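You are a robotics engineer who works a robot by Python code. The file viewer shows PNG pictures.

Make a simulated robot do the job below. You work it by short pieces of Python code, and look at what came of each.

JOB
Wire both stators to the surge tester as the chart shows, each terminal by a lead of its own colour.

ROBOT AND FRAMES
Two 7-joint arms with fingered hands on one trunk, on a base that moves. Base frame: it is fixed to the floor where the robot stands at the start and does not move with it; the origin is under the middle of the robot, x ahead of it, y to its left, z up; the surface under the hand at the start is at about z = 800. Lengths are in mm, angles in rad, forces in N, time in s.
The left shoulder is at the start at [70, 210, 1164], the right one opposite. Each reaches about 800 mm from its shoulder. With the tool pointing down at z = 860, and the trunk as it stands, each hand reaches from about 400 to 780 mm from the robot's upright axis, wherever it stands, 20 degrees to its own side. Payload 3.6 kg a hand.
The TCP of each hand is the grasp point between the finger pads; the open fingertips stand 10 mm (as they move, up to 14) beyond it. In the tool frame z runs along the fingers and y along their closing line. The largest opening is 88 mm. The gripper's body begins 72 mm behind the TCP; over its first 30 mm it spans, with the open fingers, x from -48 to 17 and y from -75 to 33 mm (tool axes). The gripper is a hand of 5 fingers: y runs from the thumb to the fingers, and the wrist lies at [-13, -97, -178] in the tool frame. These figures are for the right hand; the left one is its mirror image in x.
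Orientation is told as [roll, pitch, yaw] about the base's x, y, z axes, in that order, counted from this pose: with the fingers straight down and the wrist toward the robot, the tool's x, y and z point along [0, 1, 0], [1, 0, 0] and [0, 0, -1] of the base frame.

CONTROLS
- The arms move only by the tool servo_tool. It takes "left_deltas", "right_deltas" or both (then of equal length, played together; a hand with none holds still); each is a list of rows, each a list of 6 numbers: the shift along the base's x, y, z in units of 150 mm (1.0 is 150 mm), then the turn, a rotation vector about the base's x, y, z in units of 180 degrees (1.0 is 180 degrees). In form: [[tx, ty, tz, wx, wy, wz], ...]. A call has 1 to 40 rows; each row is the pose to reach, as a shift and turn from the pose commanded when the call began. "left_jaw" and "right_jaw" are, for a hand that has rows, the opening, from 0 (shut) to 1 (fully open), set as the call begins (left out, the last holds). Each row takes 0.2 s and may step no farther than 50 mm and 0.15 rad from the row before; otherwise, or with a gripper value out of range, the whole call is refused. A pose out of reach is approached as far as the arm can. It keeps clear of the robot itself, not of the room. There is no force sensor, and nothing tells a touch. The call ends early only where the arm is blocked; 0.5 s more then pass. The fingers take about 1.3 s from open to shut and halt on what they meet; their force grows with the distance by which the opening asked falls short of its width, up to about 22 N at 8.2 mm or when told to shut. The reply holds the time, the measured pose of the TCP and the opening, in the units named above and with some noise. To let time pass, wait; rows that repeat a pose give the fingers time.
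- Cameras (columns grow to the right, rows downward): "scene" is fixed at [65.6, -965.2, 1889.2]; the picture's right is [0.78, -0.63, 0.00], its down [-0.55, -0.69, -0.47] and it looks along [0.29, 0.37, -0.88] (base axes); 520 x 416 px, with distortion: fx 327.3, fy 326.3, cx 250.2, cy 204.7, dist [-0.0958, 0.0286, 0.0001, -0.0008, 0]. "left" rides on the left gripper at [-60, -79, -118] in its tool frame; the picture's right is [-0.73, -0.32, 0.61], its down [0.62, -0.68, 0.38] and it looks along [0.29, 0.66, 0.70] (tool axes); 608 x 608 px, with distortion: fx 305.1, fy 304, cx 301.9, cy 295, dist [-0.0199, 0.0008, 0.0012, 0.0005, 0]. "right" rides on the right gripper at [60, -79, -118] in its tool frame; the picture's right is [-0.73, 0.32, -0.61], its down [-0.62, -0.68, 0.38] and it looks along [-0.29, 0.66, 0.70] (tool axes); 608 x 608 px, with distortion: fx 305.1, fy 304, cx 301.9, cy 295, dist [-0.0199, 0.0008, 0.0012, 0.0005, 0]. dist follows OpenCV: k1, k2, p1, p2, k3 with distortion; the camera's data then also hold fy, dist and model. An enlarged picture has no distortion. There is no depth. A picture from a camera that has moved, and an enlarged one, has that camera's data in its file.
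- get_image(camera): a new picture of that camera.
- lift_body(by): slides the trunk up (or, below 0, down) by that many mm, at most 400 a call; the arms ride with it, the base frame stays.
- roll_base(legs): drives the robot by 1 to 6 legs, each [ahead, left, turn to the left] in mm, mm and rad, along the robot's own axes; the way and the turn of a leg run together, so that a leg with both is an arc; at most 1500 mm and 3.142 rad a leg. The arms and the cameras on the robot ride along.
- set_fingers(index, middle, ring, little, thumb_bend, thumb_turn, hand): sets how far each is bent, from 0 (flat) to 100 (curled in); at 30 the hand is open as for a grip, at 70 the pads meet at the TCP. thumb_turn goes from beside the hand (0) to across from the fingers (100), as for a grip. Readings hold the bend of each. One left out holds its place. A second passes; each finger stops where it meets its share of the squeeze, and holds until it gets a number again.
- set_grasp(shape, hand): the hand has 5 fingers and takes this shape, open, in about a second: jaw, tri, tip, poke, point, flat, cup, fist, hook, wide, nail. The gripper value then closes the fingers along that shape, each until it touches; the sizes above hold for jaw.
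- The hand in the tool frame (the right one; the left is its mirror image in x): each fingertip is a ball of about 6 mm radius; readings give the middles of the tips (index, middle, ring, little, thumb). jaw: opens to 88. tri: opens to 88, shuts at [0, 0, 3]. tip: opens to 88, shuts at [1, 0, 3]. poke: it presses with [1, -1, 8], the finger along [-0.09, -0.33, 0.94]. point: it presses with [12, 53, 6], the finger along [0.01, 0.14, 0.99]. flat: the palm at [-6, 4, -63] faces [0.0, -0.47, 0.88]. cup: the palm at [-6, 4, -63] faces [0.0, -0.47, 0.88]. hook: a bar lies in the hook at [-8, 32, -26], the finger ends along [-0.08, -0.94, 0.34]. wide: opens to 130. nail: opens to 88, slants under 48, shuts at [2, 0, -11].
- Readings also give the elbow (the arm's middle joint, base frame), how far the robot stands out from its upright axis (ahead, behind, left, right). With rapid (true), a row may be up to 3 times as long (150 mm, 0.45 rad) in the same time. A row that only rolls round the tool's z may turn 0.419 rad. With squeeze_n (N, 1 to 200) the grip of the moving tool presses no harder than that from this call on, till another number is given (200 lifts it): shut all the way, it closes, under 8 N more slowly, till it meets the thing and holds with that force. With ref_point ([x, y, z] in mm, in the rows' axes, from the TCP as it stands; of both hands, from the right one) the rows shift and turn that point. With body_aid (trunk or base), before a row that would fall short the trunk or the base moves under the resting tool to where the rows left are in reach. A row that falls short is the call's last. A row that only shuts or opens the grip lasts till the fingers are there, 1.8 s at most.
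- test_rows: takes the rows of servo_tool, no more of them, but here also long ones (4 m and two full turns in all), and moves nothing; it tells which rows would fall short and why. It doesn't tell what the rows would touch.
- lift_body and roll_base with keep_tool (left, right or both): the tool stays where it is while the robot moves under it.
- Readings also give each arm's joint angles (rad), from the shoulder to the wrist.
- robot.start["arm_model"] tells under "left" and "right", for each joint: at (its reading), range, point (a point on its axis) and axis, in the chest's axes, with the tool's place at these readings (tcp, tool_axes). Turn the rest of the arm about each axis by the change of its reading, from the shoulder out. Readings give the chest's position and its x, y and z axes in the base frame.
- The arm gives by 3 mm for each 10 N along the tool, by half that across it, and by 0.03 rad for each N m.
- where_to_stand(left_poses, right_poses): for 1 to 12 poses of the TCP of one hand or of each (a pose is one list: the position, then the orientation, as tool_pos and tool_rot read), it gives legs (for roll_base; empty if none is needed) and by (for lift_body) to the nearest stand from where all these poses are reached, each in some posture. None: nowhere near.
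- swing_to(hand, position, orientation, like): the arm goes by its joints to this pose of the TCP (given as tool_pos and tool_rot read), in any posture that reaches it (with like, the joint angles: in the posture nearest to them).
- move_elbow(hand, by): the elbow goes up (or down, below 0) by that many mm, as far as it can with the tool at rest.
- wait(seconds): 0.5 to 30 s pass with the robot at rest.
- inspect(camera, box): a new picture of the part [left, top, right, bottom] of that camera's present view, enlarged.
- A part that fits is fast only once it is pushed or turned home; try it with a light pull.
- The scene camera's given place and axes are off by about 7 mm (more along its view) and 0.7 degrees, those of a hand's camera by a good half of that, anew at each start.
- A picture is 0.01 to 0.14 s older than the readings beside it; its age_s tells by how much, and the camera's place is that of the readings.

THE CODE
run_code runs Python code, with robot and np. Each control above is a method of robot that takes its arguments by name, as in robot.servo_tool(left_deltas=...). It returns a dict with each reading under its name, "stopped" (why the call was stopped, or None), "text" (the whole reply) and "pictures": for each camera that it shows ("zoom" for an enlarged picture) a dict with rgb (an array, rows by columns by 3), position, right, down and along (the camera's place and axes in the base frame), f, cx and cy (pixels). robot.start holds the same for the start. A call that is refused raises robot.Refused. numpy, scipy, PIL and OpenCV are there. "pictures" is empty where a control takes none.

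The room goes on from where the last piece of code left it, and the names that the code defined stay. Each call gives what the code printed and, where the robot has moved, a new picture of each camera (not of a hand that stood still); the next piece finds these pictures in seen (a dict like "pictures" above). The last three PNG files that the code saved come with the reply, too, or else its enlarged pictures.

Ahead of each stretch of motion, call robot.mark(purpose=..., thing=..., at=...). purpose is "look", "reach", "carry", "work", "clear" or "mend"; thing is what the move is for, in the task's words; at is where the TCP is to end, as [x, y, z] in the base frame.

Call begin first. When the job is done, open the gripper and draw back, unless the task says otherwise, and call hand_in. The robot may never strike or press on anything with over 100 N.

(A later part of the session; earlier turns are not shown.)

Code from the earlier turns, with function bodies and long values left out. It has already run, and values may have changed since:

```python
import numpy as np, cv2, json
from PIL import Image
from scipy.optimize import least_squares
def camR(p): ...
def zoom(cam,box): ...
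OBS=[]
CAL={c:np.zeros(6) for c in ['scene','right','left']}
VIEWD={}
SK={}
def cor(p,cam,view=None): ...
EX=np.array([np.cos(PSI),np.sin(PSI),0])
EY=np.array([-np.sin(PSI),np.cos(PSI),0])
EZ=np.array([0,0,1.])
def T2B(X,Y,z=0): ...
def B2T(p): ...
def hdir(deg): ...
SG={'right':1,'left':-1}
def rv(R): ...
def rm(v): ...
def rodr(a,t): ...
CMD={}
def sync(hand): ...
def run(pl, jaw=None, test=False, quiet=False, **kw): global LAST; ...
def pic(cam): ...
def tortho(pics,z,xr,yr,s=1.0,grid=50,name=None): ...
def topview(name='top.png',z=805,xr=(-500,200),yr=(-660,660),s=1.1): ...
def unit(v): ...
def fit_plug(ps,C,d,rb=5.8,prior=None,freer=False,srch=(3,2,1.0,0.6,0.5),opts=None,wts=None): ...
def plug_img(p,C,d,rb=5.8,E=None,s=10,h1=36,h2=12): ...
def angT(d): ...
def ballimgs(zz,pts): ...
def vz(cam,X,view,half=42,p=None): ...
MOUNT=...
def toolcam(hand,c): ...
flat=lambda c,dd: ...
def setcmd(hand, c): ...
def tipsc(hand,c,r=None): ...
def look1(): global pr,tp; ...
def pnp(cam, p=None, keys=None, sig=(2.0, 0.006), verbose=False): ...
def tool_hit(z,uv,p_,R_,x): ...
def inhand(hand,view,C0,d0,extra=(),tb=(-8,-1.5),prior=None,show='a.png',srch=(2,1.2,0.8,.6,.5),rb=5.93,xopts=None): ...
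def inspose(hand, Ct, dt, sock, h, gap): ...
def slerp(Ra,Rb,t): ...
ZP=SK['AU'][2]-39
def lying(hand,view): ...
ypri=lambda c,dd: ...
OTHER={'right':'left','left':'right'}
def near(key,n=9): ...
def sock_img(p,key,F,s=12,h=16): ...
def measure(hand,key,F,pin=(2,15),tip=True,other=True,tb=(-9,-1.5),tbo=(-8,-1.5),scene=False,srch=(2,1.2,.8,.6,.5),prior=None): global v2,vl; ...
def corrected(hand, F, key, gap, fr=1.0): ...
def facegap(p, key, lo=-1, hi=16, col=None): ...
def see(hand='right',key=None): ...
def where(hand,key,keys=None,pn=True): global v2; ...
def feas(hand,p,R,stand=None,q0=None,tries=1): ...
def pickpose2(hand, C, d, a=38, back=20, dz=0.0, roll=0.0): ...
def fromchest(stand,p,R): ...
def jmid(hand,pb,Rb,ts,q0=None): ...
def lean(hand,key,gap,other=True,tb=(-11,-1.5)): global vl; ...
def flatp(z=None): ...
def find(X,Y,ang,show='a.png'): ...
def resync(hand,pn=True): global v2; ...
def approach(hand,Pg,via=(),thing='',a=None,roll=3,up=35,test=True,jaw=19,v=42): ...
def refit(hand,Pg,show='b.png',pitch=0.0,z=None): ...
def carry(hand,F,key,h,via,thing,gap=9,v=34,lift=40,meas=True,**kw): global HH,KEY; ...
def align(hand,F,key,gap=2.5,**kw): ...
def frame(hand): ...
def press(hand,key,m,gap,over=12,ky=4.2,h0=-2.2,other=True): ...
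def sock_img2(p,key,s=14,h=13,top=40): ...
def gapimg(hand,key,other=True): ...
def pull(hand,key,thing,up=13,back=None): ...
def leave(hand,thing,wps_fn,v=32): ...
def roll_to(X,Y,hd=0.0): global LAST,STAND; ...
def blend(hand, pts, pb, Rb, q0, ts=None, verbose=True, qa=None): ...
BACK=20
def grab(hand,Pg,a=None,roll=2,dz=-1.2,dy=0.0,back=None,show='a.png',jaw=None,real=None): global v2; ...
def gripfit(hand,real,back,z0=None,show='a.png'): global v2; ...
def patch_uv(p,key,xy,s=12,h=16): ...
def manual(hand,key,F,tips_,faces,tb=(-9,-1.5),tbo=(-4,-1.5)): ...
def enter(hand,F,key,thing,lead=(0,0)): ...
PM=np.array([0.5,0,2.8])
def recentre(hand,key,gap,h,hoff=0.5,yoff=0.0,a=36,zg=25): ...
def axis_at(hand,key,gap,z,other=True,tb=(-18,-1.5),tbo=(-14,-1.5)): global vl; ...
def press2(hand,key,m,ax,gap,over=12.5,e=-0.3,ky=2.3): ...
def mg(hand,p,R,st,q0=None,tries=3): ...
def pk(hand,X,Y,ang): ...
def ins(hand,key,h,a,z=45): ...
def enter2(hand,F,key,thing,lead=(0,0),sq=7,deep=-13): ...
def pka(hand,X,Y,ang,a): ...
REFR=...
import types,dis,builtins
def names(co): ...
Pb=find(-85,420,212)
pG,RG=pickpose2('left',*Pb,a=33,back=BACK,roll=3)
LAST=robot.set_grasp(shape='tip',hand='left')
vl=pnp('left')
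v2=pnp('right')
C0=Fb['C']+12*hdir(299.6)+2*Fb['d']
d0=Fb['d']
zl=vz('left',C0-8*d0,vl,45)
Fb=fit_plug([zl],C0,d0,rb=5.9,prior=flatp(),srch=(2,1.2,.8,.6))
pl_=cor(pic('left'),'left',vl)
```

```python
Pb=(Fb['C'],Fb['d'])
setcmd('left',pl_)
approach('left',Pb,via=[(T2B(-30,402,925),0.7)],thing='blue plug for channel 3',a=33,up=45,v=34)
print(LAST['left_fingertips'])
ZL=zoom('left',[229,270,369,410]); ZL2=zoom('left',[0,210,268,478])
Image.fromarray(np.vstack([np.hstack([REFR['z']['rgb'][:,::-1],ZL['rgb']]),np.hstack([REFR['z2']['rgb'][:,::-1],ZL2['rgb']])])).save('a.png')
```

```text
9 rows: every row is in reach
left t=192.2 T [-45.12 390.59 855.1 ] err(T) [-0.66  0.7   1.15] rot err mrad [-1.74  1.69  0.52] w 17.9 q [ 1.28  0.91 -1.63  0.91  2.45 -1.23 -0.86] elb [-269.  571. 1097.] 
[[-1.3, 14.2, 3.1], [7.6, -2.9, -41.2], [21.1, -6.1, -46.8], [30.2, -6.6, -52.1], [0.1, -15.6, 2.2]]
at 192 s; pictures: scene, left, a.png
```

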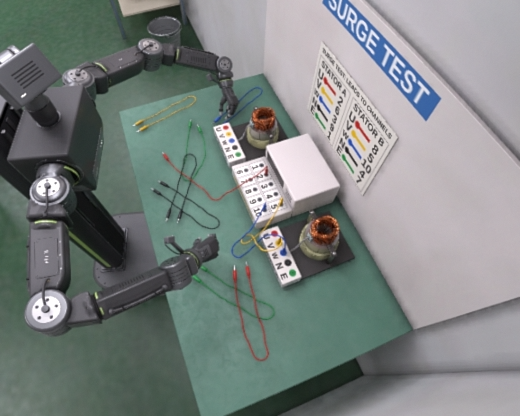

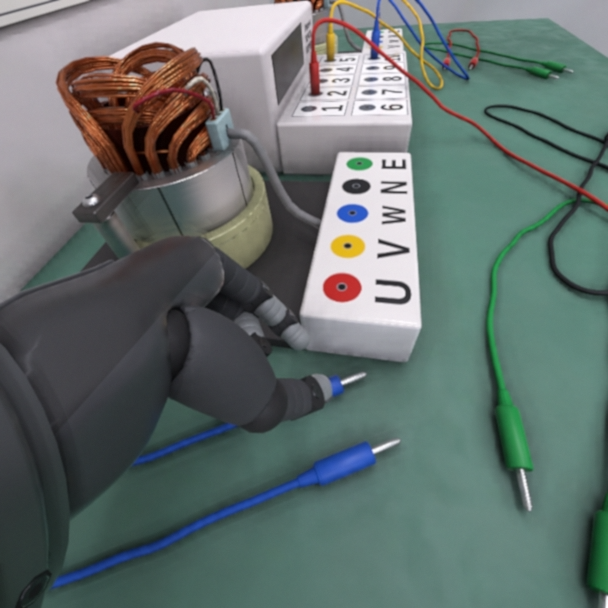

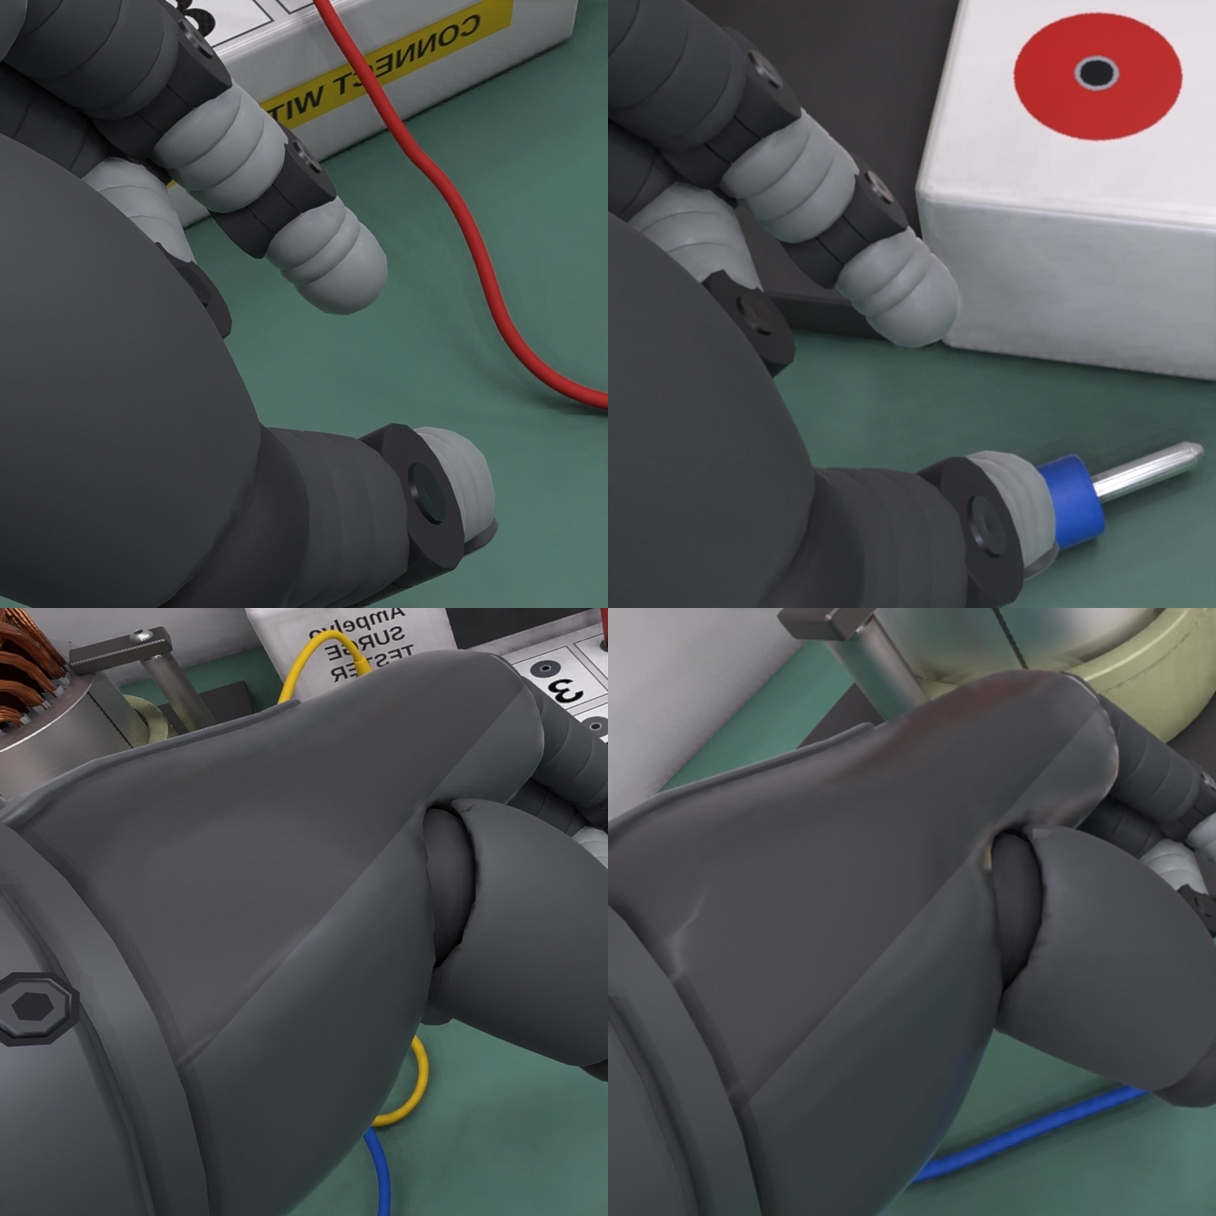

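```python
def rayT(hand,z,full,uv):
    pt,Rt=toolcam(hand,cor(full,hand)); c=cor(z,hand); dv=camR(c)@np.array([(uv[0]-c['cx'])/c['f'],(uv[1]-c['cy'])/c['f'],1.0])
    return Rt.T@(c['position']-pt),unit(Rt.T@dv)
fl=pic('left'); Mx=np.array([-1,1,1.])
cp=[(0,(343,268),(307,301),165),(0,(427,492),(378,525),140),(0,(304,157),(264,186),158),(0,(197,43),(156,72),155),(0,(260,428),(205,467),115),(1,(180,458),(129,494),60),(1,(437,360),(395,385),95),(1,(298,94),(265,115),120),(1,(453,191),(422,216),110)]
RR=[rayT('right',[REFR['z'],REFR['z2']][i_],REFR['full'],(607-a_[0],a_[1])) for i_,a_,b_,D_ in cp]
LL=[rayT('left',[ZL,ZL2][i_],fl,b_) for i_,a_,b_,D_ in cp]
print('index tip by the right camera',RR[0][0]+165*RR[0][1])
def resid(x):
    out=[]
    for j,((o1,d1),(o2,d2),c_) in enumerate(zip(RR,LL,cp)):
        P_=(o1+c_[3]*(1+x[6+j])*d1)*Mx; v_=P_-(o2+x[:3]); d_=rm(x[3:6])@d2; out.append((v_-d_*(v_@d_))/(0.3 if j<5 else 0.15))
    return np.r_[np.concatenate(out),x[:3]/2.5,x[3:6]/0.004,x[6:10]/0.02,x[10:]/0.2]
s_=least_squares(resid,np.zeros(6+len(cp))); x_=s_.x; print(x_[:3],x_[3:6]*1000,x_[6:]); print(resid(x_)[:27].reshape(-1,3).T)
o2=LL[0][0]; b_=np.array([0,0,3.]); print('pinch as the old mount saw it',o2+rm(x_[3:6]).T@(b_-o2-x_[:3]))
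```

```text
index tip by the right camera [-1.18 16.33  4.24]
[2.79 0.52 1.26] [-3.75 -2.21 -2.03] [-0.   -0.    0.   -0.   -0.1  -0.01 -0.19 -0.04 -0.12]
[[ 0.22 -0.78  0.23 -0.01 -0.18 -0.03 -0.16 -0.06  0.58]
 [ 1.58 -0.21 -0.56 -0.87 -0.36 -0.19 -0.78 -0.29  1.49]
 [-1.3   0.51  0.4   1.03  0.36  0.42  1.08  1.13 -3.11]]
pinch as the old mount saw it [-2.68 -0.85  1.89]
at 192 s; pictures: none, as the robot has not moved
```

```python
MOUNT_OLD=MOUNT['left']; MOUNT['left']=(MOUNT['left'][0]+x_[:3],rm(x_[3:6])@MOUNT['left'][1])
Pb2=refit('left',Pb)
print(B2T(CMD['left'][0]),B2T(LAST['left_tool_pos']))
```

```text
left125 ['AU', 'AV', 'AW', 'AN', 'AE', '1', '2', '4', '5', '6', '7', '8', '9', '10'] mean off [1.75 3.27 0.  ]
  pnp shift T [-0.2  -0.98  1.  ] rot [-0.12  2.66 -0.77] res 0.06
hand fit [-63.53 379.52 806.93] 209.5 [{'b': (10, 10, 0.08), 'p': (28, 28, 0.02), 'f': (8, 8, -0.01), 't': (3, 3, 0.19)}]
[-47.28 390.16 855.34] [-45.12 390.59 855.1 ]
at 192 s; pictures: b.png
```

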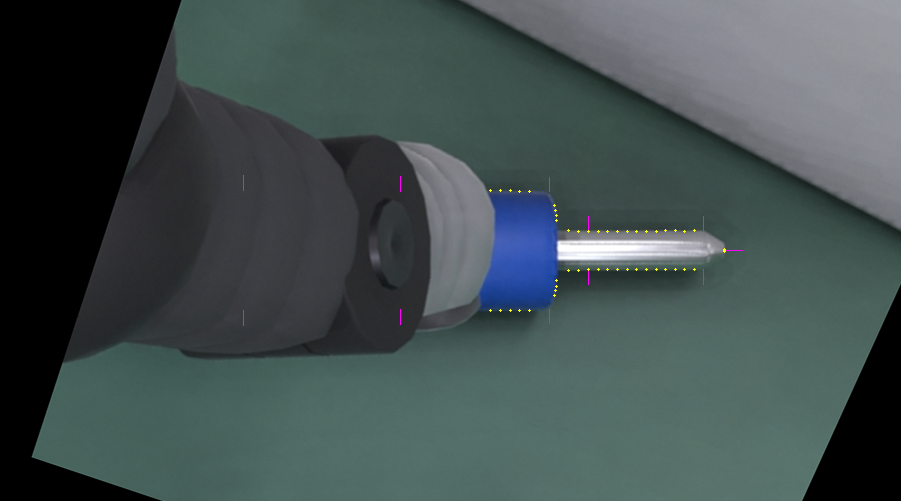

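```python
F=grab('left',Pb2,a=33,dz=-1.2)
```

```text
left t=193.9 T [-41.84 389.86 810.3 ] err(T) [ 2.66 -0.02  2.58] rot err mrad [-7.99  4.5   2.53] w 19.5 q [ 1.17  0.81 -1.58  0.72  2.49 -1.25 -0.99] elb [-266.  543. 1069.] 
  open tips [-1.3, 14.2, 3.1] [0.3, -17.2, 2.5]
left t=195.0 T [-42.57 388.89 811.1 ] err(T) [ 1.92 -0.99  3.38] rot err mrad [-9.74  3.11  2.5 ] w 6.9 q [ 1.17  0.81 -1.58  0.72  2.49 -1.25 -0.99] elb [-265.  544. 1066.] 
  shut tips [-1.2, 8.6, 4.1] [-0.3, -11.0, 3.1]
left126 ['AU', 'AV', 'AW', 'AN', 'AE', '1', '2', '6', '7', '8'] mean off [1.39 0.7  0.  ]
  pnp shift T [-1.02 -0.08  0.21] rot [-0.27  0.44 -0.37] res 0.04
in hand C [-15.89  -0.98  12.61] d [-0.84, 0.006, 0.543] a 32.9 skew 0.4 tip [-31.    -0.87  22.38] [{'b': (20, 20, 0.02), 'p': (28, 28, 0.03), 'f': (8, 8, 0.0), 't': (3, 3, 0.0)}]
  grip 18.3 behind the face, off the line -0.4 axis z 809.0
at 195 s; pictures: scene, left, a.png
```

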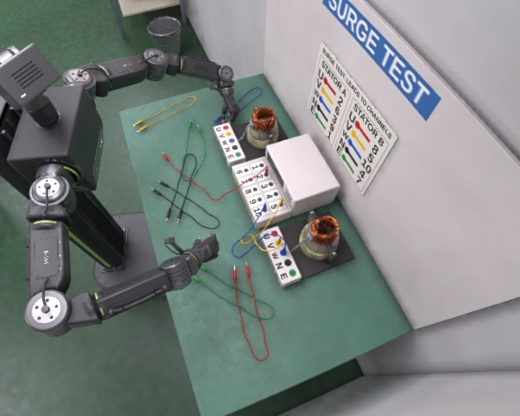

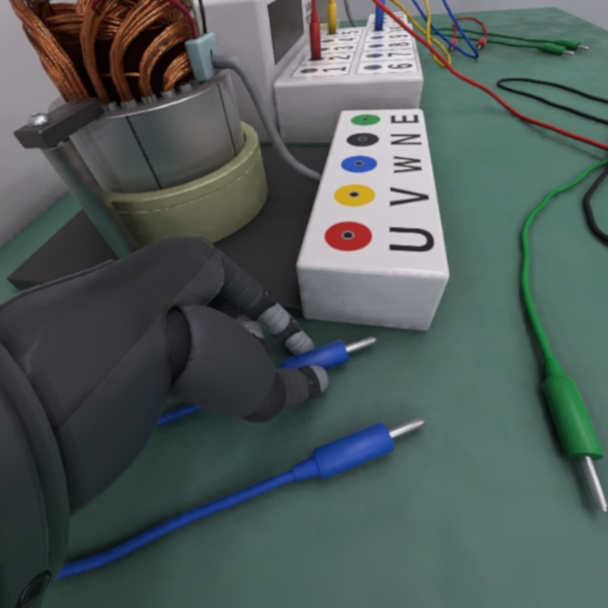

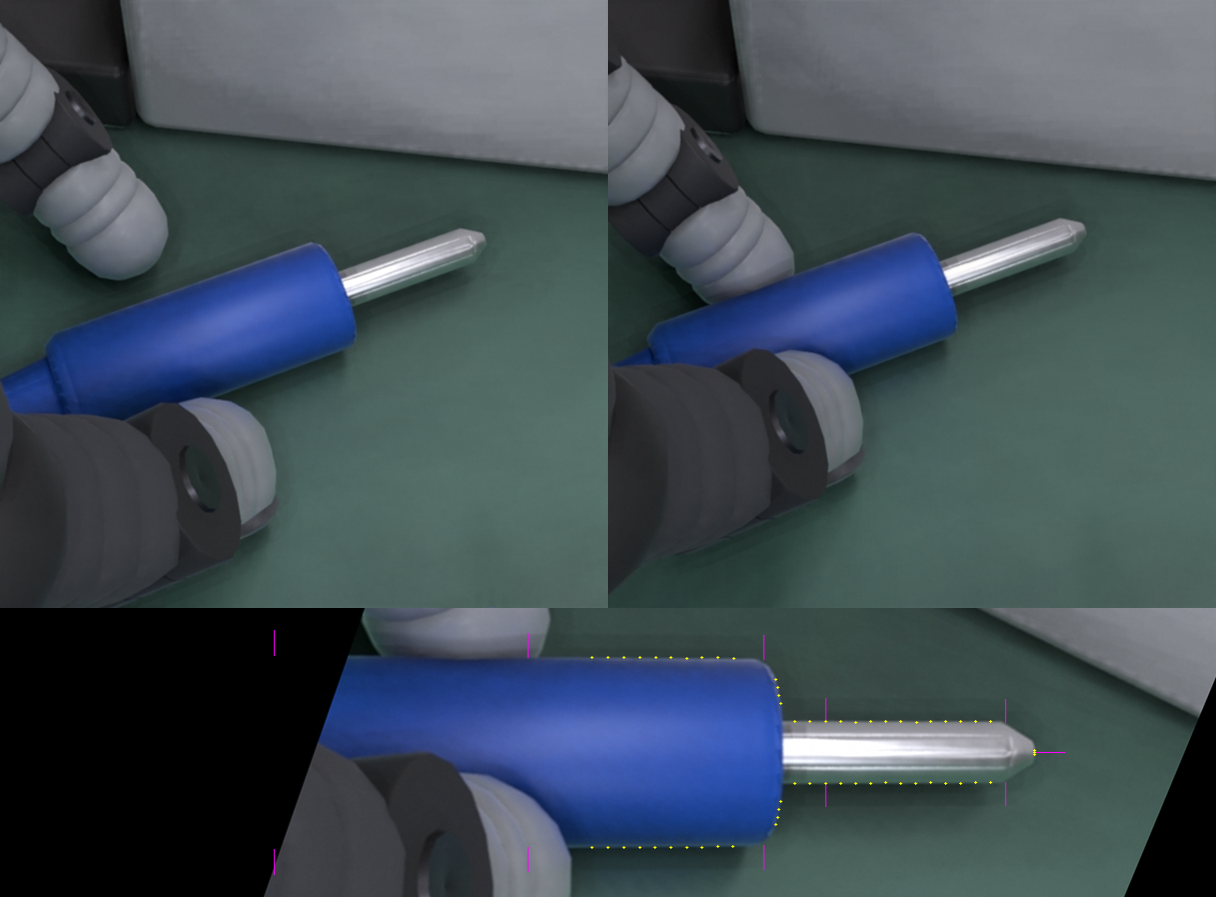

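```python
hand='left'; key='AW'; thing='blue plug into terminal W of stator A'
for h in (0,10,20): print(h,feas(hand,*inspose(hand,F['Ct'],F['dt'],SK[key],h,9))[:3])
F1=carry(hand,F,key,5,[(T2B(-125,390,875),0.2),(T2B(-190,345,905),0.55),((-50,15,18),0.95)],thing,gap=10,v=38,lift=35,scene=True)
```

```text
0 (array([ 0.99,  1.07, -1.42,  2.04,  0.13, -0.58,  0.  ]), np.float64(1.460169450266403e-13), np.float64(0.47322727987618984))
10 (array([ 1.04,  1.  , -1.5 ,  2.07,  0.02, -0.82,  0.2 ]), np.float64(1.751323870727793e-13), np.float64(0.4435989255087778))
20 (array([ 1.09,  0.92, -1.56,  2.07, -0.01, -1.06,  0.32]), np.float64(2.327934009101461e-13), np.float64(0.35203893298647393))
17 rows: every row is in reach
left t=199.6 T [-59.9  256.27 893.2 ] err(T) [ 1.65  0.67 -0.91] rot err mrad [ -3.03   9.51 -11.46] w 5.2 q [ 1.25  1.05 -1.73  2.06  0.   -0.67  0.29] elb [-292.  604. 1097.] 
  tips [-1.2, 8.6, 4.1] [-1.3, -10.2, 2.5]
left127 ['AE'] mean off [ 4.56 -6.36  0.  ]
  pnp shift T [-0.95 -0.27 -1.58] rot [ 1.81  2.45 -1.49] res 0.0
right128 ['AW', 'AV', 'AN', 'AE', 'AU', '6', '1', '10'] mean off [-0.65 -0.73  0.  ]
  pnp shift T [-1.01  0.37  0.08] rot [-0.1  -1.58 -0.81] res 0.03
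in hand [-17.29   0.65  12.72] a 20.3 skew 1.2 [{'b': (16, 16, -0.04), 'p': (22, 28, 0.03), 'f': (8, 8, -0.08), 't': (3, 3, 0.19)}, {'b': (13, 14, -0.16), 'p': (26, 28, 0.0), 'f': (8, 8, 0.06), 't': (0, 3, 0.38)}, {'b': (6, 6, 0.13), 'p': (25, 25, -0.01), 'f': (4, 4, -0.05)}]
TIP-SOCKET X -4.41 Y -1.88 z 8.76 | lean X -12.7 Y -1.8 deg | face gap 26.30
at 200 s; pictures: scene, left, a.png
```

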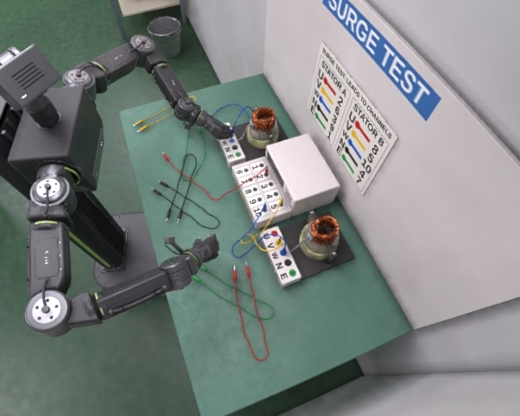

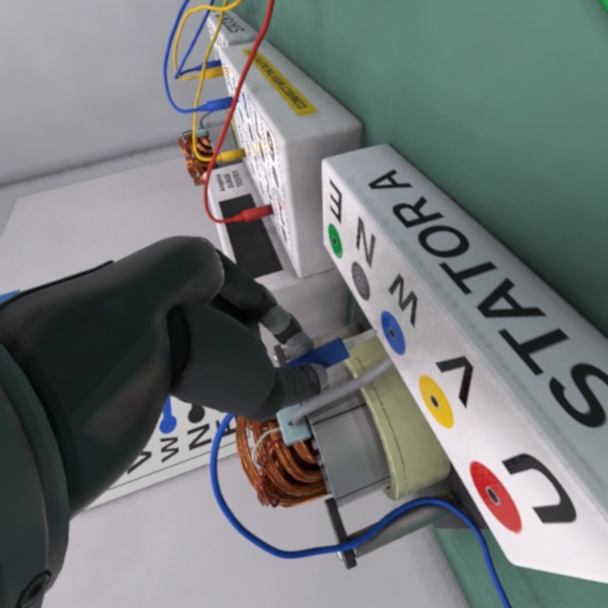

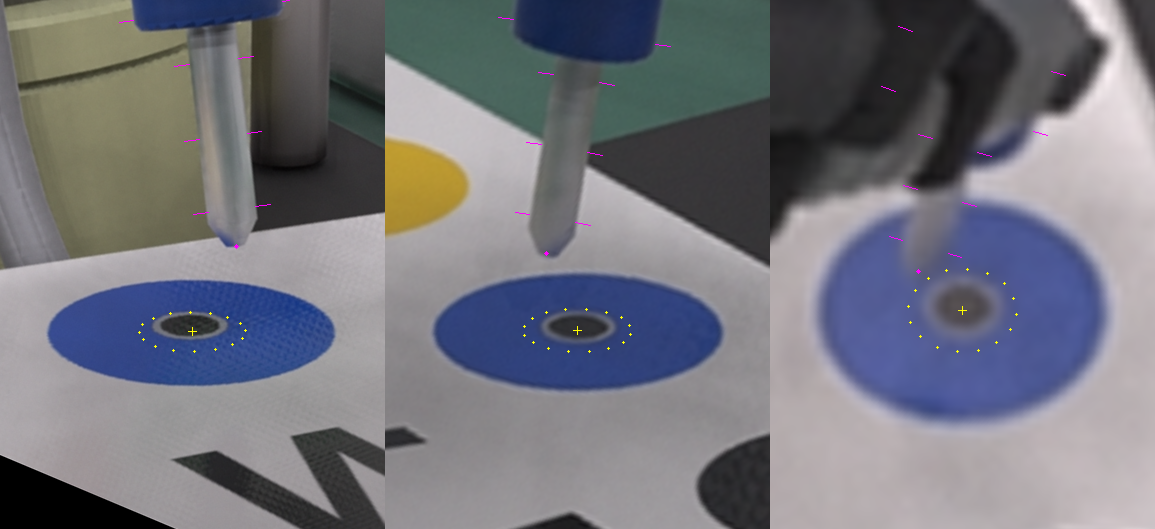

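```python
def pnp2(cam,keys=None):
    v1=pnp(cam,keys=keys); c0=CAL[cam].copy(); x1=VIEWD[v1].copy()
    if not np.any(x1): return v1
    CAL[cam]=c0+x1
    try: vv=pnp(cam,keys=keys)
    finally: CAL[cam]=c0
    VIEWD[vv]=VIEWD[vv]+x1; return vv
def target(hand,F,key,g,piv=0.0,keep=1.0):
    # hand turned only so that a share 'keep' of the lean along the fingers stays; 'piv' of that is taken out by the plug pivoting in the pinch
    p0,Rr=CMD[hand]; h_,y=frame(hand); d=F['d']; lh=np.arcsin(d@h_)
    dw=np.sin(keep*lh)*h_-np.cos(keep*lh)*EZ; c=np.cross(d,dw); dR=rm(c/max(np.linalg.norm(c),1e-9)*np.arcsin(np.linalg.norm(c)))
    b=F['pt']+F['Rt']@(PM*[SG[hand],1,1]); t=(F['C']-b)@d; G_=F['C']-t*d; L=t+18
    l2=keep*lh*(1-piv); d2=np.sin(l2)*h_-np.cos(l2)*EZ
    Gn=SK[key]+g*EZ-L*d2; newp=Gn+dR@(F['pt']-G_)
    return p0+(newp-F['pt']),dR@Rr
def align2(hand,F,key,gap=2.5,keep=1.0,lead=0.0,**kw):
    p0,Rr=CMD[hand]; p1,R1=target(hand,F,key,gap,0,keep); dp=(p1-p0)*[1,1,0]; p1=p1+lead*unit(dp)
    n=max(2,int(np.ceil(np.linalg.norm(rv(R1@Rr.T))/0.09))); tipt=F['Ct']+18*F['dt']; pl=[]
    for i in range(1,n+1):
        t=i/n; R=slerp(Rr,R1,t); pl.append(((1-t)*(p0+Rr@tipt)+t*(p1+R1@tipt)-R@tipt,R))
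    run({hand:pl}); return measure(hand,key,F,**kw)
def enter3(hand,F,key,thing,lead=(0,0),sq=6,deep=-13):
    robot.mark(purpose='work',thing=thing,at=target(hand,F,key,-18,1)[0].round().tolist())
    l=lead[0]*EX+lead[1]*EY; g0=max(1.0,min(F['e'][2],2.0))
    run({hand:[(p+l,R) for p,R in [target(hand,F,key,g,pv) for g,pv in ((g0,0),(-2.5,0),(-5,0.6),(-7,1),(-10,1),(deep,1))]]},squeeze_n=sq)
    m=where(hand,key); gapimg(hand,key); return m
_pnp1=pnp
def pnp(cam,p=None,keys=None,**kw):
    n0=len(OBS); v1=_pnp1(cam,p,keys,**kw); c0=CAL[cam].copy(); x1=VIEWD[v1].copy()
    if np.linalg.norm(x1[:3])<1.0: return v1
    CAL[cam]=c0+x1
    try: vv=_pnp1(cam,p,keys,**kw)
    finally: CAL[cam]=c0
    VIEWD[vv]=VIEWD[vv]+x1; return vv
F1=measure(hand,key,F1,scene=True)
F2=align2(hand,F1,key,gap=2.5,lead=0.5,scene=True)
```

```text
left129 ['AE'] mean off [ 4.56 -6.36  0.  ]
  pnp shift T [-0.94 -0.27 -1.58] rot [ 1.81  2.45 -1.49] res 0.0
left130 ['AW', 'AV', 'AN', 'AE', 'AU'] mean off [ 0.45 -0.16  0.  ]
  pnp shift T [ 0.21  0.05 -0.41] rot [-2.8   0.43 -0.27] res 0.01
right131 ['AW', 'AV', 'AN', 'AE', 'AU', '6', '1', '10'] mean off [-0.65 -0.73  0.  ]
  pnp shift T [-1.    0.38  0.09] rot [-0.11 -1.56 -0.81] res 0.03
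right132 ['AW', 'AV', 'AN', 'AE', 'AU', '6', '1', '10'] mean off [ 0. -0.  0.]
  pnp shift T [ 0.02  0.01 -0.06] rot [ 0.04 -0.06  0.04] res 0.03
in hand [-17.25   0.5   12.42] a 20.5 skew 1.5 [{'b': (16, 16, -0.04), 'p': (24, 28, 0.04), 'f': (8, 8, 0.03), 't': (0, 3, 0.26)}, {'b': (14, 14, -0.12), 'p': (26, 28, -0.02), 'f': (8, 8, -0.03), 't': (0, 3, 0.3)}, {'b': (5, 5, 0.16), 'p': (24, 24, -0.0), 'f': (4, 4, -0.04)}]
TIP-SOCKET X -4.41 Y -1.94 z 8.67 | lean X -12.5 Y -2.2 deg | face gap 26.22
left t=200.5 T [-55.56 257.14 886.8 ] err(T) [ 1.03  0.21 -1.15] rot err mrad [-6.14 -0.02 -6.25] w 5.2 q [ 1.24  1.04 -1.73  2.04 -0.01 -0.66  0.28] elb [-294.  603. 1096.] 
left133 ['AW', 'AV', 'AN', 'AE', 'AU'] mean off [ 4.28 -2.26  0.  ]
  pnp shift T [-1.86 -0.71 -0.94] rot [-0.59  1.95  1.33] res 0.03
left134 ['AW', 'AV', 'AN', 'AE', 'AU'] mean off [-0.02  0.    0.  ]
  pnp shift T [-0.06 -0.05  0.03] rot [ 0.19 -0.01  0.44] res 0.03
right135 ['AW', 'AV', 'AN', 'AE', 'AU', '6', '1', '10'] mean off [-0.46 -0.7   0.  ]
  pnp shift T [-1.05  0.4   0.  ] rot [-0.1  -1.55 -0.78] res 0.03
right136 ['AW', 'AV', 'AN', 'AE', 'AU', '6', '1', '10'] mean off [ 0. -0.  0.]
  pnp shift T [-0.01  0.02 -0.01] rot [ 0.01 -0.   -0.04] res 0.03
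in hand [-17.2    0.6   12.66] a 20.8 skew 0.8 [{'b': (16, 16, 0.03), 'p': (23, 28, 0.04), 'f': (8, 8, -0.01), 't': (0, 3, 0.74)}, {'b': (13, 14, -0.18), 'p': (27, 28, -0.0), 'f': (8, 8, -0.05), 't': (0, 3, 0.25)}, {'b': (5, 5, 0.2), 'p': (28, 28, -0.04), 'f': (4, 4, 0.0)}]
TIP-SOCKET X 0.31 Y 1.16 z 1.81 | lean X -11.9 Y -0.5 deg | face gap 19.41
at 200 s; pictures: scene, left, a.png
```

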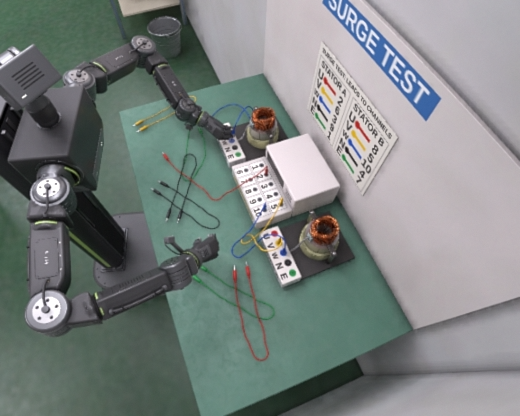

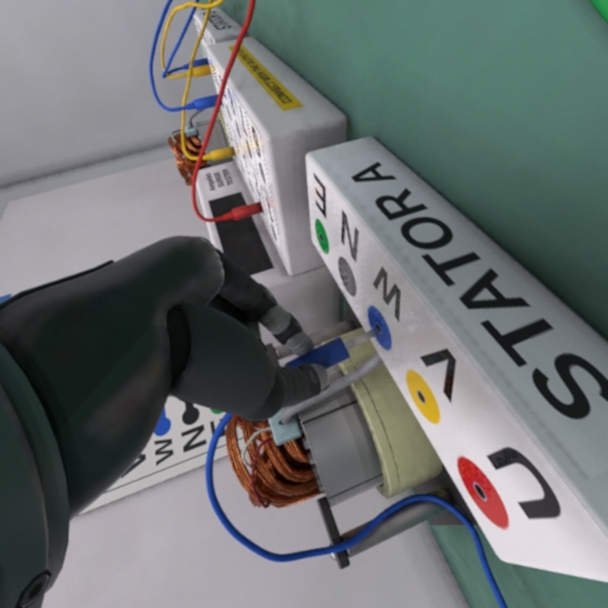

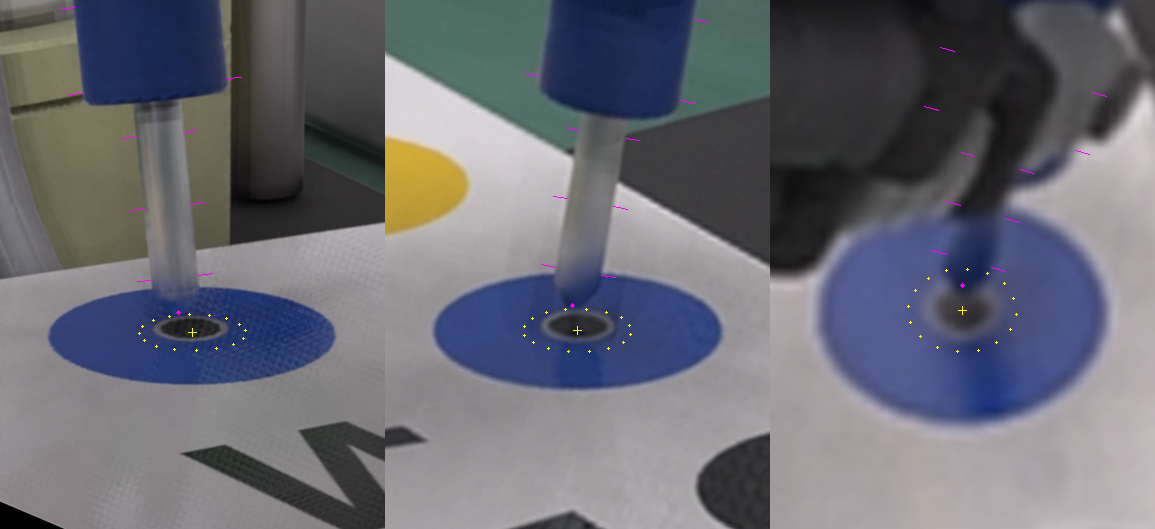

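```python
m=enter3(hand,F2,key,thing,lead=(-0.2,-0.3))
ax,gap=axis_at(hand,key,max(5,m[2]-19),m[2])
```

```text
left t=202.3 T [-64.21 255.3  873.4 ] err(T) [ 0.62  0.15 -0.56] rot err mrad [-4.15  3.62 -9.9 ] w 4.7 q [ 1.19  1.03 -1.72  2.03 -0.07 -0.67  0.31] elb [-295.  603. 1086.] 
left137 ['AW', 'AV', 'AN', 'AE', 'AU'] mean off [0.1  3.47 0.  ]
  pnp shift T [-1.47 -1.94  0.64] rot [-0.69 -0.34 -1.35] res 0.03
left138 ['AW', 'AV', 'AN', 'AE', 'AU'] mean off [-0.   -0.05  0.  ]
  pnp shift T [-0.01 -0.02  0.01] rot [ 0.32 -0.01  0.17] res 0.02
pinch rel socket h -3.1 y 1.2 z 25.8 gap [5.6  3.9  5.95 6.55 6.55 6.45] [-0.6, 6.5, 3.0] [0.9, -8.9, 1.8]
right139 ['AW', 'AV', 'AN', 'AE', '6', '1', '10'] mean off [-0.44 -0.73  0.  ]
  pnp shift T [-1.02  0.41 -0.03] rot [-0.06 -1.58 -0.64] res 0.03
right140 ['AW', 'AV', 'AN', 'AE', '6', '1', '10'] mean off [ 0. -0.  0.]
  pnp shift T [ 0.01  0.02 -0.03] rot [ 0.   -0.03 -0.01] res 0.03
right141 ['AW', 'AV', 'AN', 'AE', '6', '1', '10'] mean off [-0.44 -0.73  0.  ]
  pnp shift T [-1.03  0.42 -0.03] rot [-0.06 -1.58 -0.67] res 0.03
right142 ['AW', 'AV', 'AN', 'AE', '6', '1', '10'] mean off [ 0. -0.  0.]
  pnp shift T [ 0.03  0.01 -0.03] rot [ 0.01 -0.02  0.02] res 0.02
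axis at the pinch h 1.3 y 0.9, gap 6.15 [{'b': (24, 28, 0.02), 'f': (4, 8, 0.34)}, {'b': (6, 20, 0.04), 'f': (3, 8, -0.52)}]
at 202 s; pictures: scene, left, a.png
```

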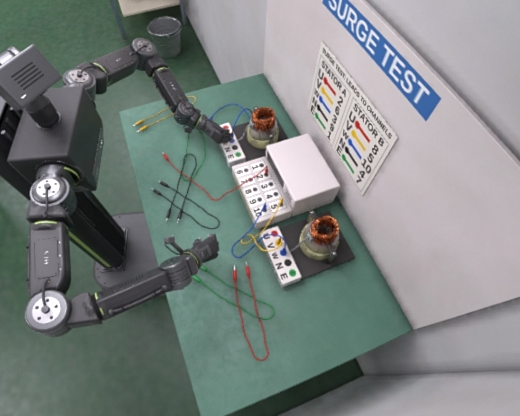

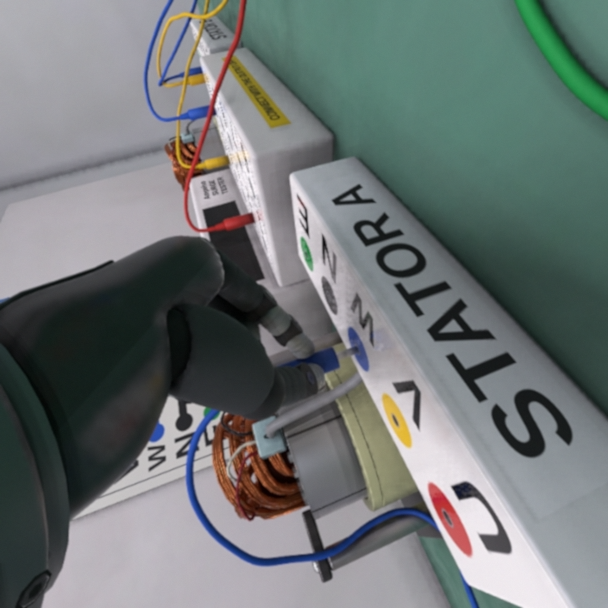

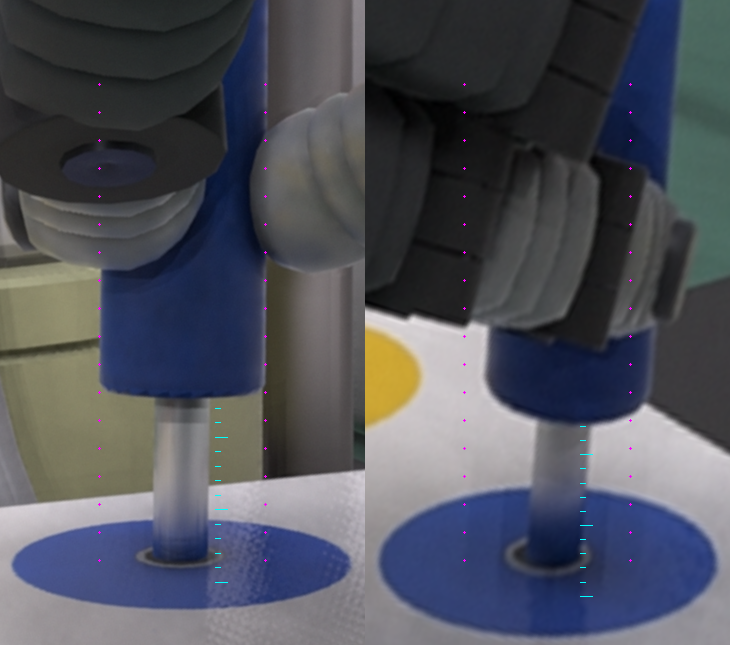

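```python
def stand_fit(hand,key,gap,lean=(0,0),tb=(-5,-1.5),tbo=(-4,-1.5),scene=False,show='a.png'):
    global v2,vl
    v2=pnp(hand,keys=near(key,12)); vl=pnp(OTHER[hand],keys=list(dict.fromkeys(near(key,7)+['AU','AV','AE','1','6','10','BE'])))
    ps=[vz(hand,SK[key]+(gap+5)*EZ,v2,30),vz(OTHER[hand],SK[key]+(gap+5)*EZ,vl,30)]
    pin=(2,gap-2.5) if gap>6 else None
    o=[dict(tb=tb,pin=pin,tip=False),dict(tb=tbo,pin=pin,tip=False)]
    d0=unit(-EZ-np.radians(lean[0])*EX-np.radians(lean[1])*EY)
    def pri(c,d):
        x=c+d*((SK[key][2]-0.4*(18-gap)-c[2])/d[2])-SK[key]; return np.r_[x[:2]/0.15,(c[2]-SK[key][2]-gap)/1.5]
    G=fit_plug(ps,SK[key]-0.4*(18-gap)*EZ-(gap+0.4*(18-gap))*d0,d0,rb=5.9,opts=o,prior=pri,srch=(1.5,1.2,1,.7,.6))
    h_,y=frame(hand); print('gap %.1f, top leans h %.1f y %.1f deg'%(G['C'][2]-SK[key][2],-np.degrees(G['d']@h_),-np.degrees(G['d']@y)),G['info'])
    if show: Image.fromarray(np.hstack([sock_img(q,key,G) for q in ps])).save(show)
    return G
G=stand_fit(hand,key,12.7,lean=(6,0))
z_=vz('right',SK[key]+30*EZ,vl,60); Image.fromarray(np.hstack([z_['rgb'],vz('left',SK[key]+25*EZ,v2,40)['rgb']])).save('b.png')
topview(z=ZP,xr=(-300,260),yr=(100,680),s=1.6);
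```

```text
left143 ['AW', 'AV', 'AN', 'AE', 'AU'] mean off [0.09 3.47 0.  ]
  pnp shift T [-1.48 -1.93  0.65] rot [-0.72 -0.34 -1.36] res 0.04
left144 ['AW', 'AV', 'AN', 'AE', 'AU'] mean off [ 0.02 -0.06  0.  ]
  pnp shift T [-0.01 -0.05  0.  ] rot [ 0.31 -0.01  0.33] res 0.01
right145 ['AW', 'AV', 'AN', 'AE', '6', '1', '10'] mean off [-0.44 -0.73  0.  ]
  pnp shift T [-1.04  0.41 -0.03] rot [-0.06 -1.59 -0.67] res 0.03
right146 ['AW', 'AV', 'AN', 'AE', '6', '1', '10'] mean off [ 0. -0.  0.]
  pnp shift T [ 0.03  0.02 -0.03] rot [ 0.02 -0.01  0.02] res 0.03
gap 12.0, top leans h 4.2 y 2.8 deg [{'b': (8, 8, 0.08), 'p': (17, 18, -0.01), 'f': (8, 8, 0.04)}, {'b': (3, 6, -0.26), 'p': (16, 18, -0.06), 'f': (8, 8, -0.04)}]
at 202 s; pictures: a.png, b.png, top.png
```

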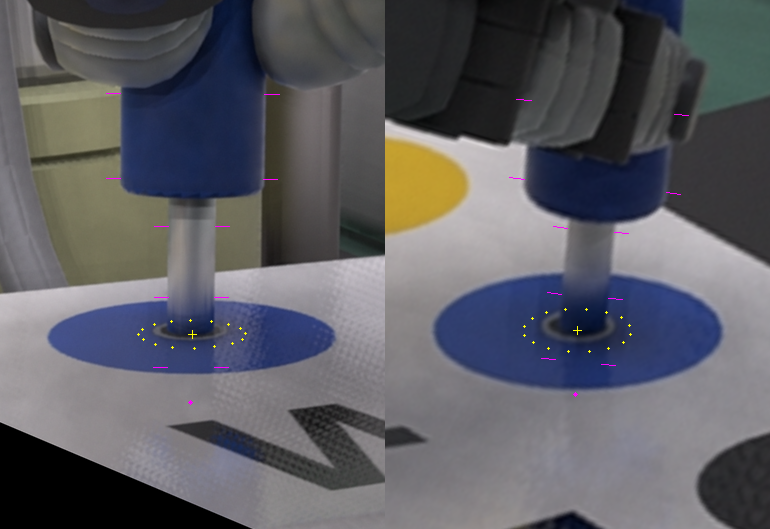

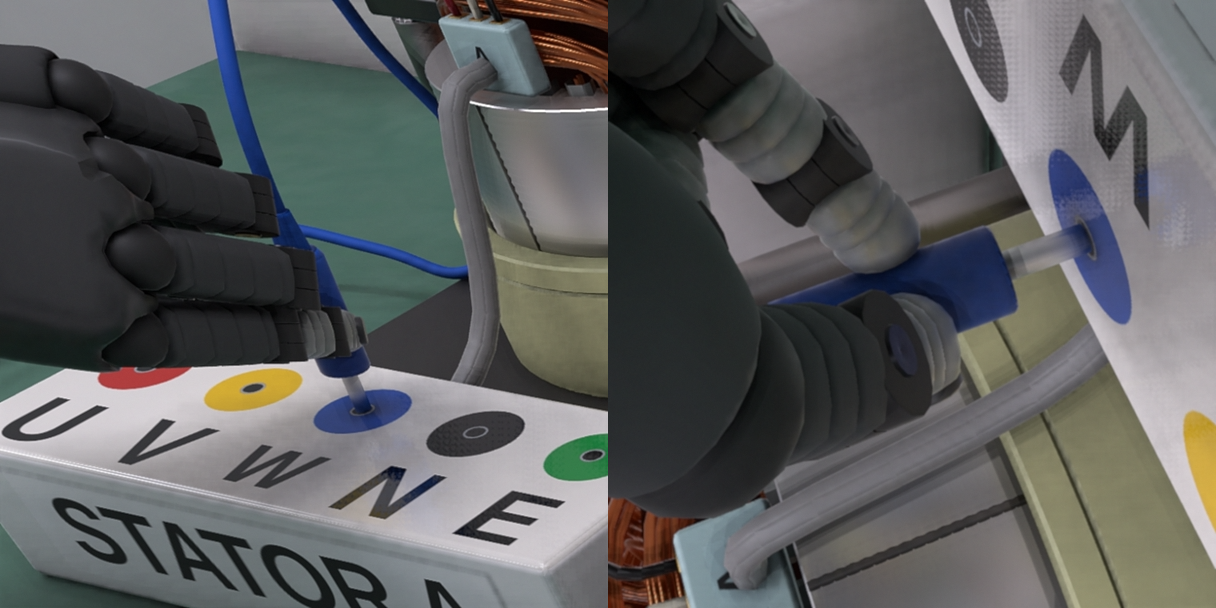

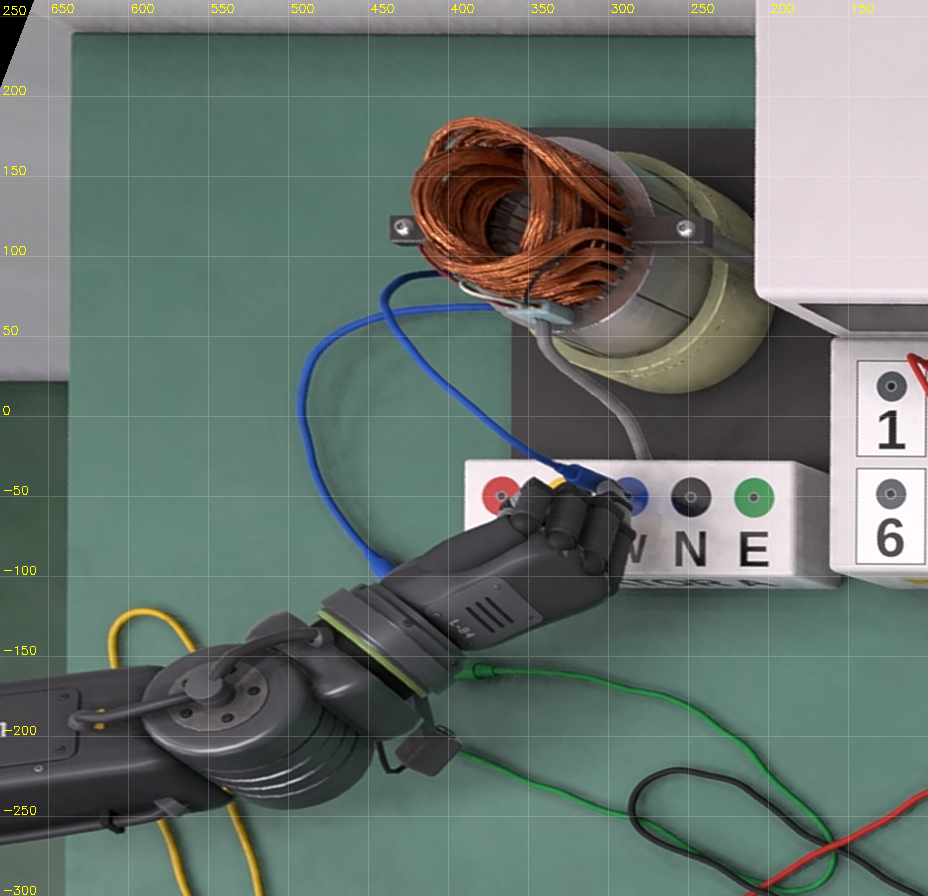

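```python
robot.mark(purpose='mend',thing=thing,at=(SK[key]+36*EZ).round().tolist())
print(feas(hand,*ins(hand,key,5,50,36))[:3])
m=recentre(hand,key,12.0,5,hoff=2.9,yoff=1.2,a=50,zg=24)
G=stand_fit(hand,key,12.0,lean=(4,0),tb=(-14,-1.5),tbo=(-10,-1.5),show='b.png')
```

```text
(array([ 1.27,  1.03, -1.65,  1.96,  0.59, -0.59, -0.03]), np.float64(3.5002463618516765e-13), np.float64(0.5576326914885279))
left t=204.6 T [-56.5  255.48 884.  ] err(T) [ 1.69 -0.26 -0.65] rot err mrad [ 0.72  3.22 -7.74] w 18.5 q [ 1.49  1.01 -1.89  1.95  0.56 -0.53  0.11] elb [-279.  598. 1132.] 
left147 ['AW', 'AV', 'AN', 'AE', '1', 'AU', '6', '7', '8', '3'] mean off [0.02 1.3  0.  ]
  pnp shift T [-0.3  -0.45  0.38] rot [-0.37  0.6   0.6 ] res 0.06
pinch rel socket h 3.5 y 0.7 z 35.8 gap [3.25 2.1  4.   2.85 3.3  4.1 ] [-0.5, 15.3, 2.7] [-1.0, -14.8, 2.5]
right148 ['AW', 'AV', 'AN', 'AE', 'AU', '6', '1', '10'] mean off [-0.58 -0.74  0.  ]
  pnp shift T [-0.98  0.35  0.11] rot [-0.04 -1.35 -0.76] res 0.04
right149 ['AW', 'AV', 'AN', 'AE', 'AU', '6', '1', '10'] mean off [-0. -0.  0.]
  pnp shift T [-0.04  0.03 -0.06] rot [-0.02 -0.17 -0.03] res 0.03
left150 ['AW', 'AV', 'AN', 'AE', '1', 'AU', '6', '7', '8'] mean off [0.04 1.21 0.  ]
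  pnp shift T [-0.3  -0.43  0.34] rot [-0.42  0.36  0.49] res 0.04
right151 ['AW', 'AV', 'AN', 'AE', 'AU', '6', '1', '10'] mean off [-0.58 -0.74  0.  ]
  pnp shift T [-0.97  0.35  0.11] rot [-0.03 -1.32 -0.75] res 0.04
right152 ['AW', 'AV', 'AN', 'AE', 'AU', '6', '1', '10'] mean off [ 0. -0.  0.]
  pnp shift T [-0.06  0.03 -0.05] rot [-0.04 -0.18 -0.05] res 0.03
gap 12.2, top leans h 2.8 y -0.9 deg [{'b': (26, 26, 0.07), 'p': (12, 14, -0.1), 'f': (8, 8, -0.01)}, {'b': (11, 18, -0.16), 'p': (15, 16, -0.06), 'f': (8, 8, -0.01)}]
at 205 s; pictures: scene, left, a.png, b.png
```

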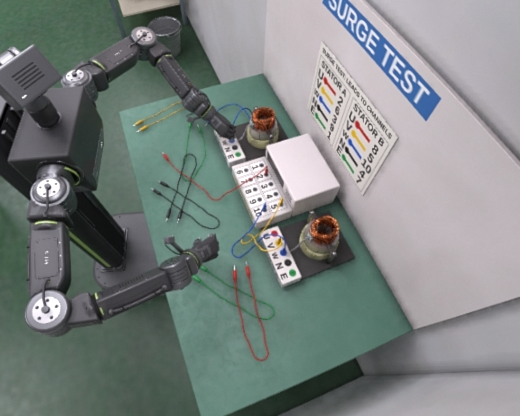

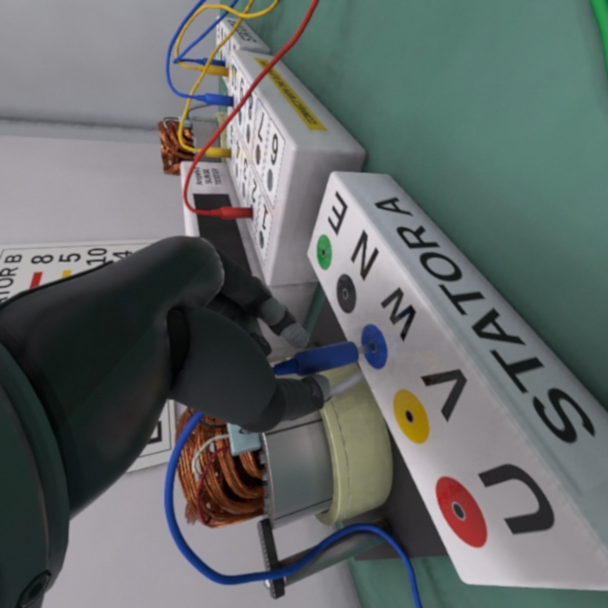

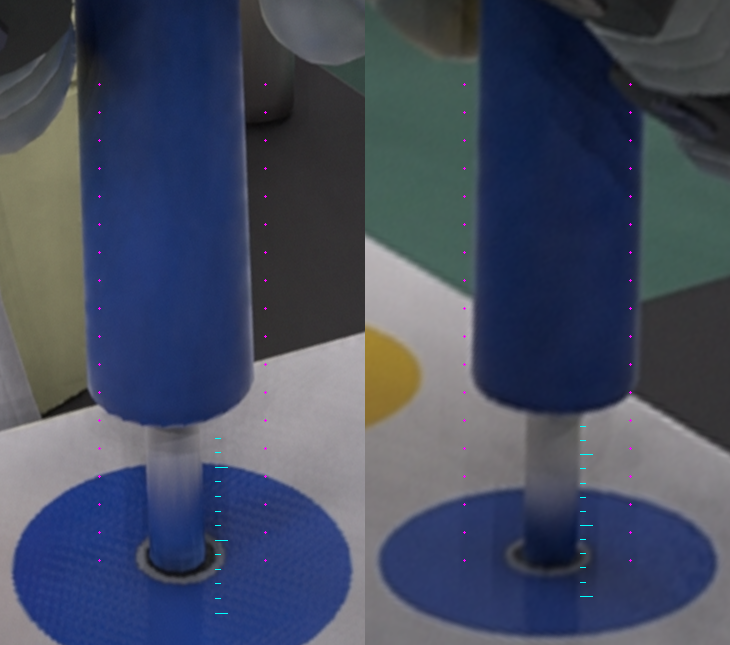

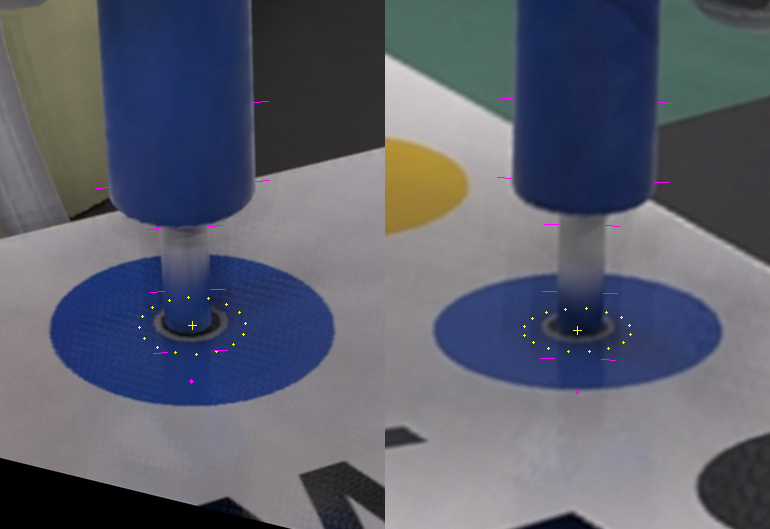

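```python
def axis_of(G,hand,key,z):
    x=G['C']+G['d']*((SK[key][2]+z-G['C'][2])/G['d'][2])-SK[key]; h_,y=frame(hand); print('axis at the pinch h %.1f y %.1f'%(x@h_,x@y)); return x*[1,1,0]
import io,contextlib
def quiet(f,*a,**k):
    b=io.StringIO()
    with contextlib.redirect_stdout(b): r=f(*a,**k)
    print('\n'.join(l for l in b.getvalue().split('\n') if l and not ('mean off' in l or 'pnp shift' in l))); return r
def state(hand,key,gap,**kw):
    m=where(hand,key); tb=(-max(3,min(16,m[2]-gap-9)),-1.5)
    G=stand_fit(hand,key,gap,tb=tb,tbo=tb,show=None,**kw); ax=axis_of(G,hand,key,m[2]); gapimg(hand,key); return m,ax,G['C'][2]-SK[key][2]
p0,Rr=CMD[hand]; h_,y=frame(hand)
robot.mark(purpose='work',thing=thing,at=(p0-18*EZ).round().tolist())
pc=p0-1.8*h_-0.8*y
quiet(run,{hand:[(pc,Rr)]*3},jaw={hand:0},squeeze_n=14)
m,ax,gap=quiet(state,hand,key,12.2)
```

```text
left t=205.8 T [-57.15 256.84 884.4 ] err(T) [ 2.9   0.48 -0.25] rot err mrad [ 2.67  2.78 -7.74] w 8.3 q [ 1.48  1.01 -1.89  1.95  0.56 -0.53  0.11] elb [-279.  596. 1132.] 
pinch rel socket h 2.7 y 0.6 z 35.0 gap [2.25 3.55 4.   2.55 2.9  2.35] [-1.5, 8.1, 3.1] [-0.3, -10.2, 2.3]
gap 12.4, top leans h -0.4 y 0.8 deg [{'b': (26, 26, 0.09), 'p': (12, 14, -0.02), 'f': (8, 8, 0.01)}, {'b': (15, 26, -0.1), 'p': (14, 16, -0.06), 'f': (8, 8, -0.02)}]
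axis at the pinch h -0.1 y 0.5
at 206 s; pictures: scene, left, a.png
```

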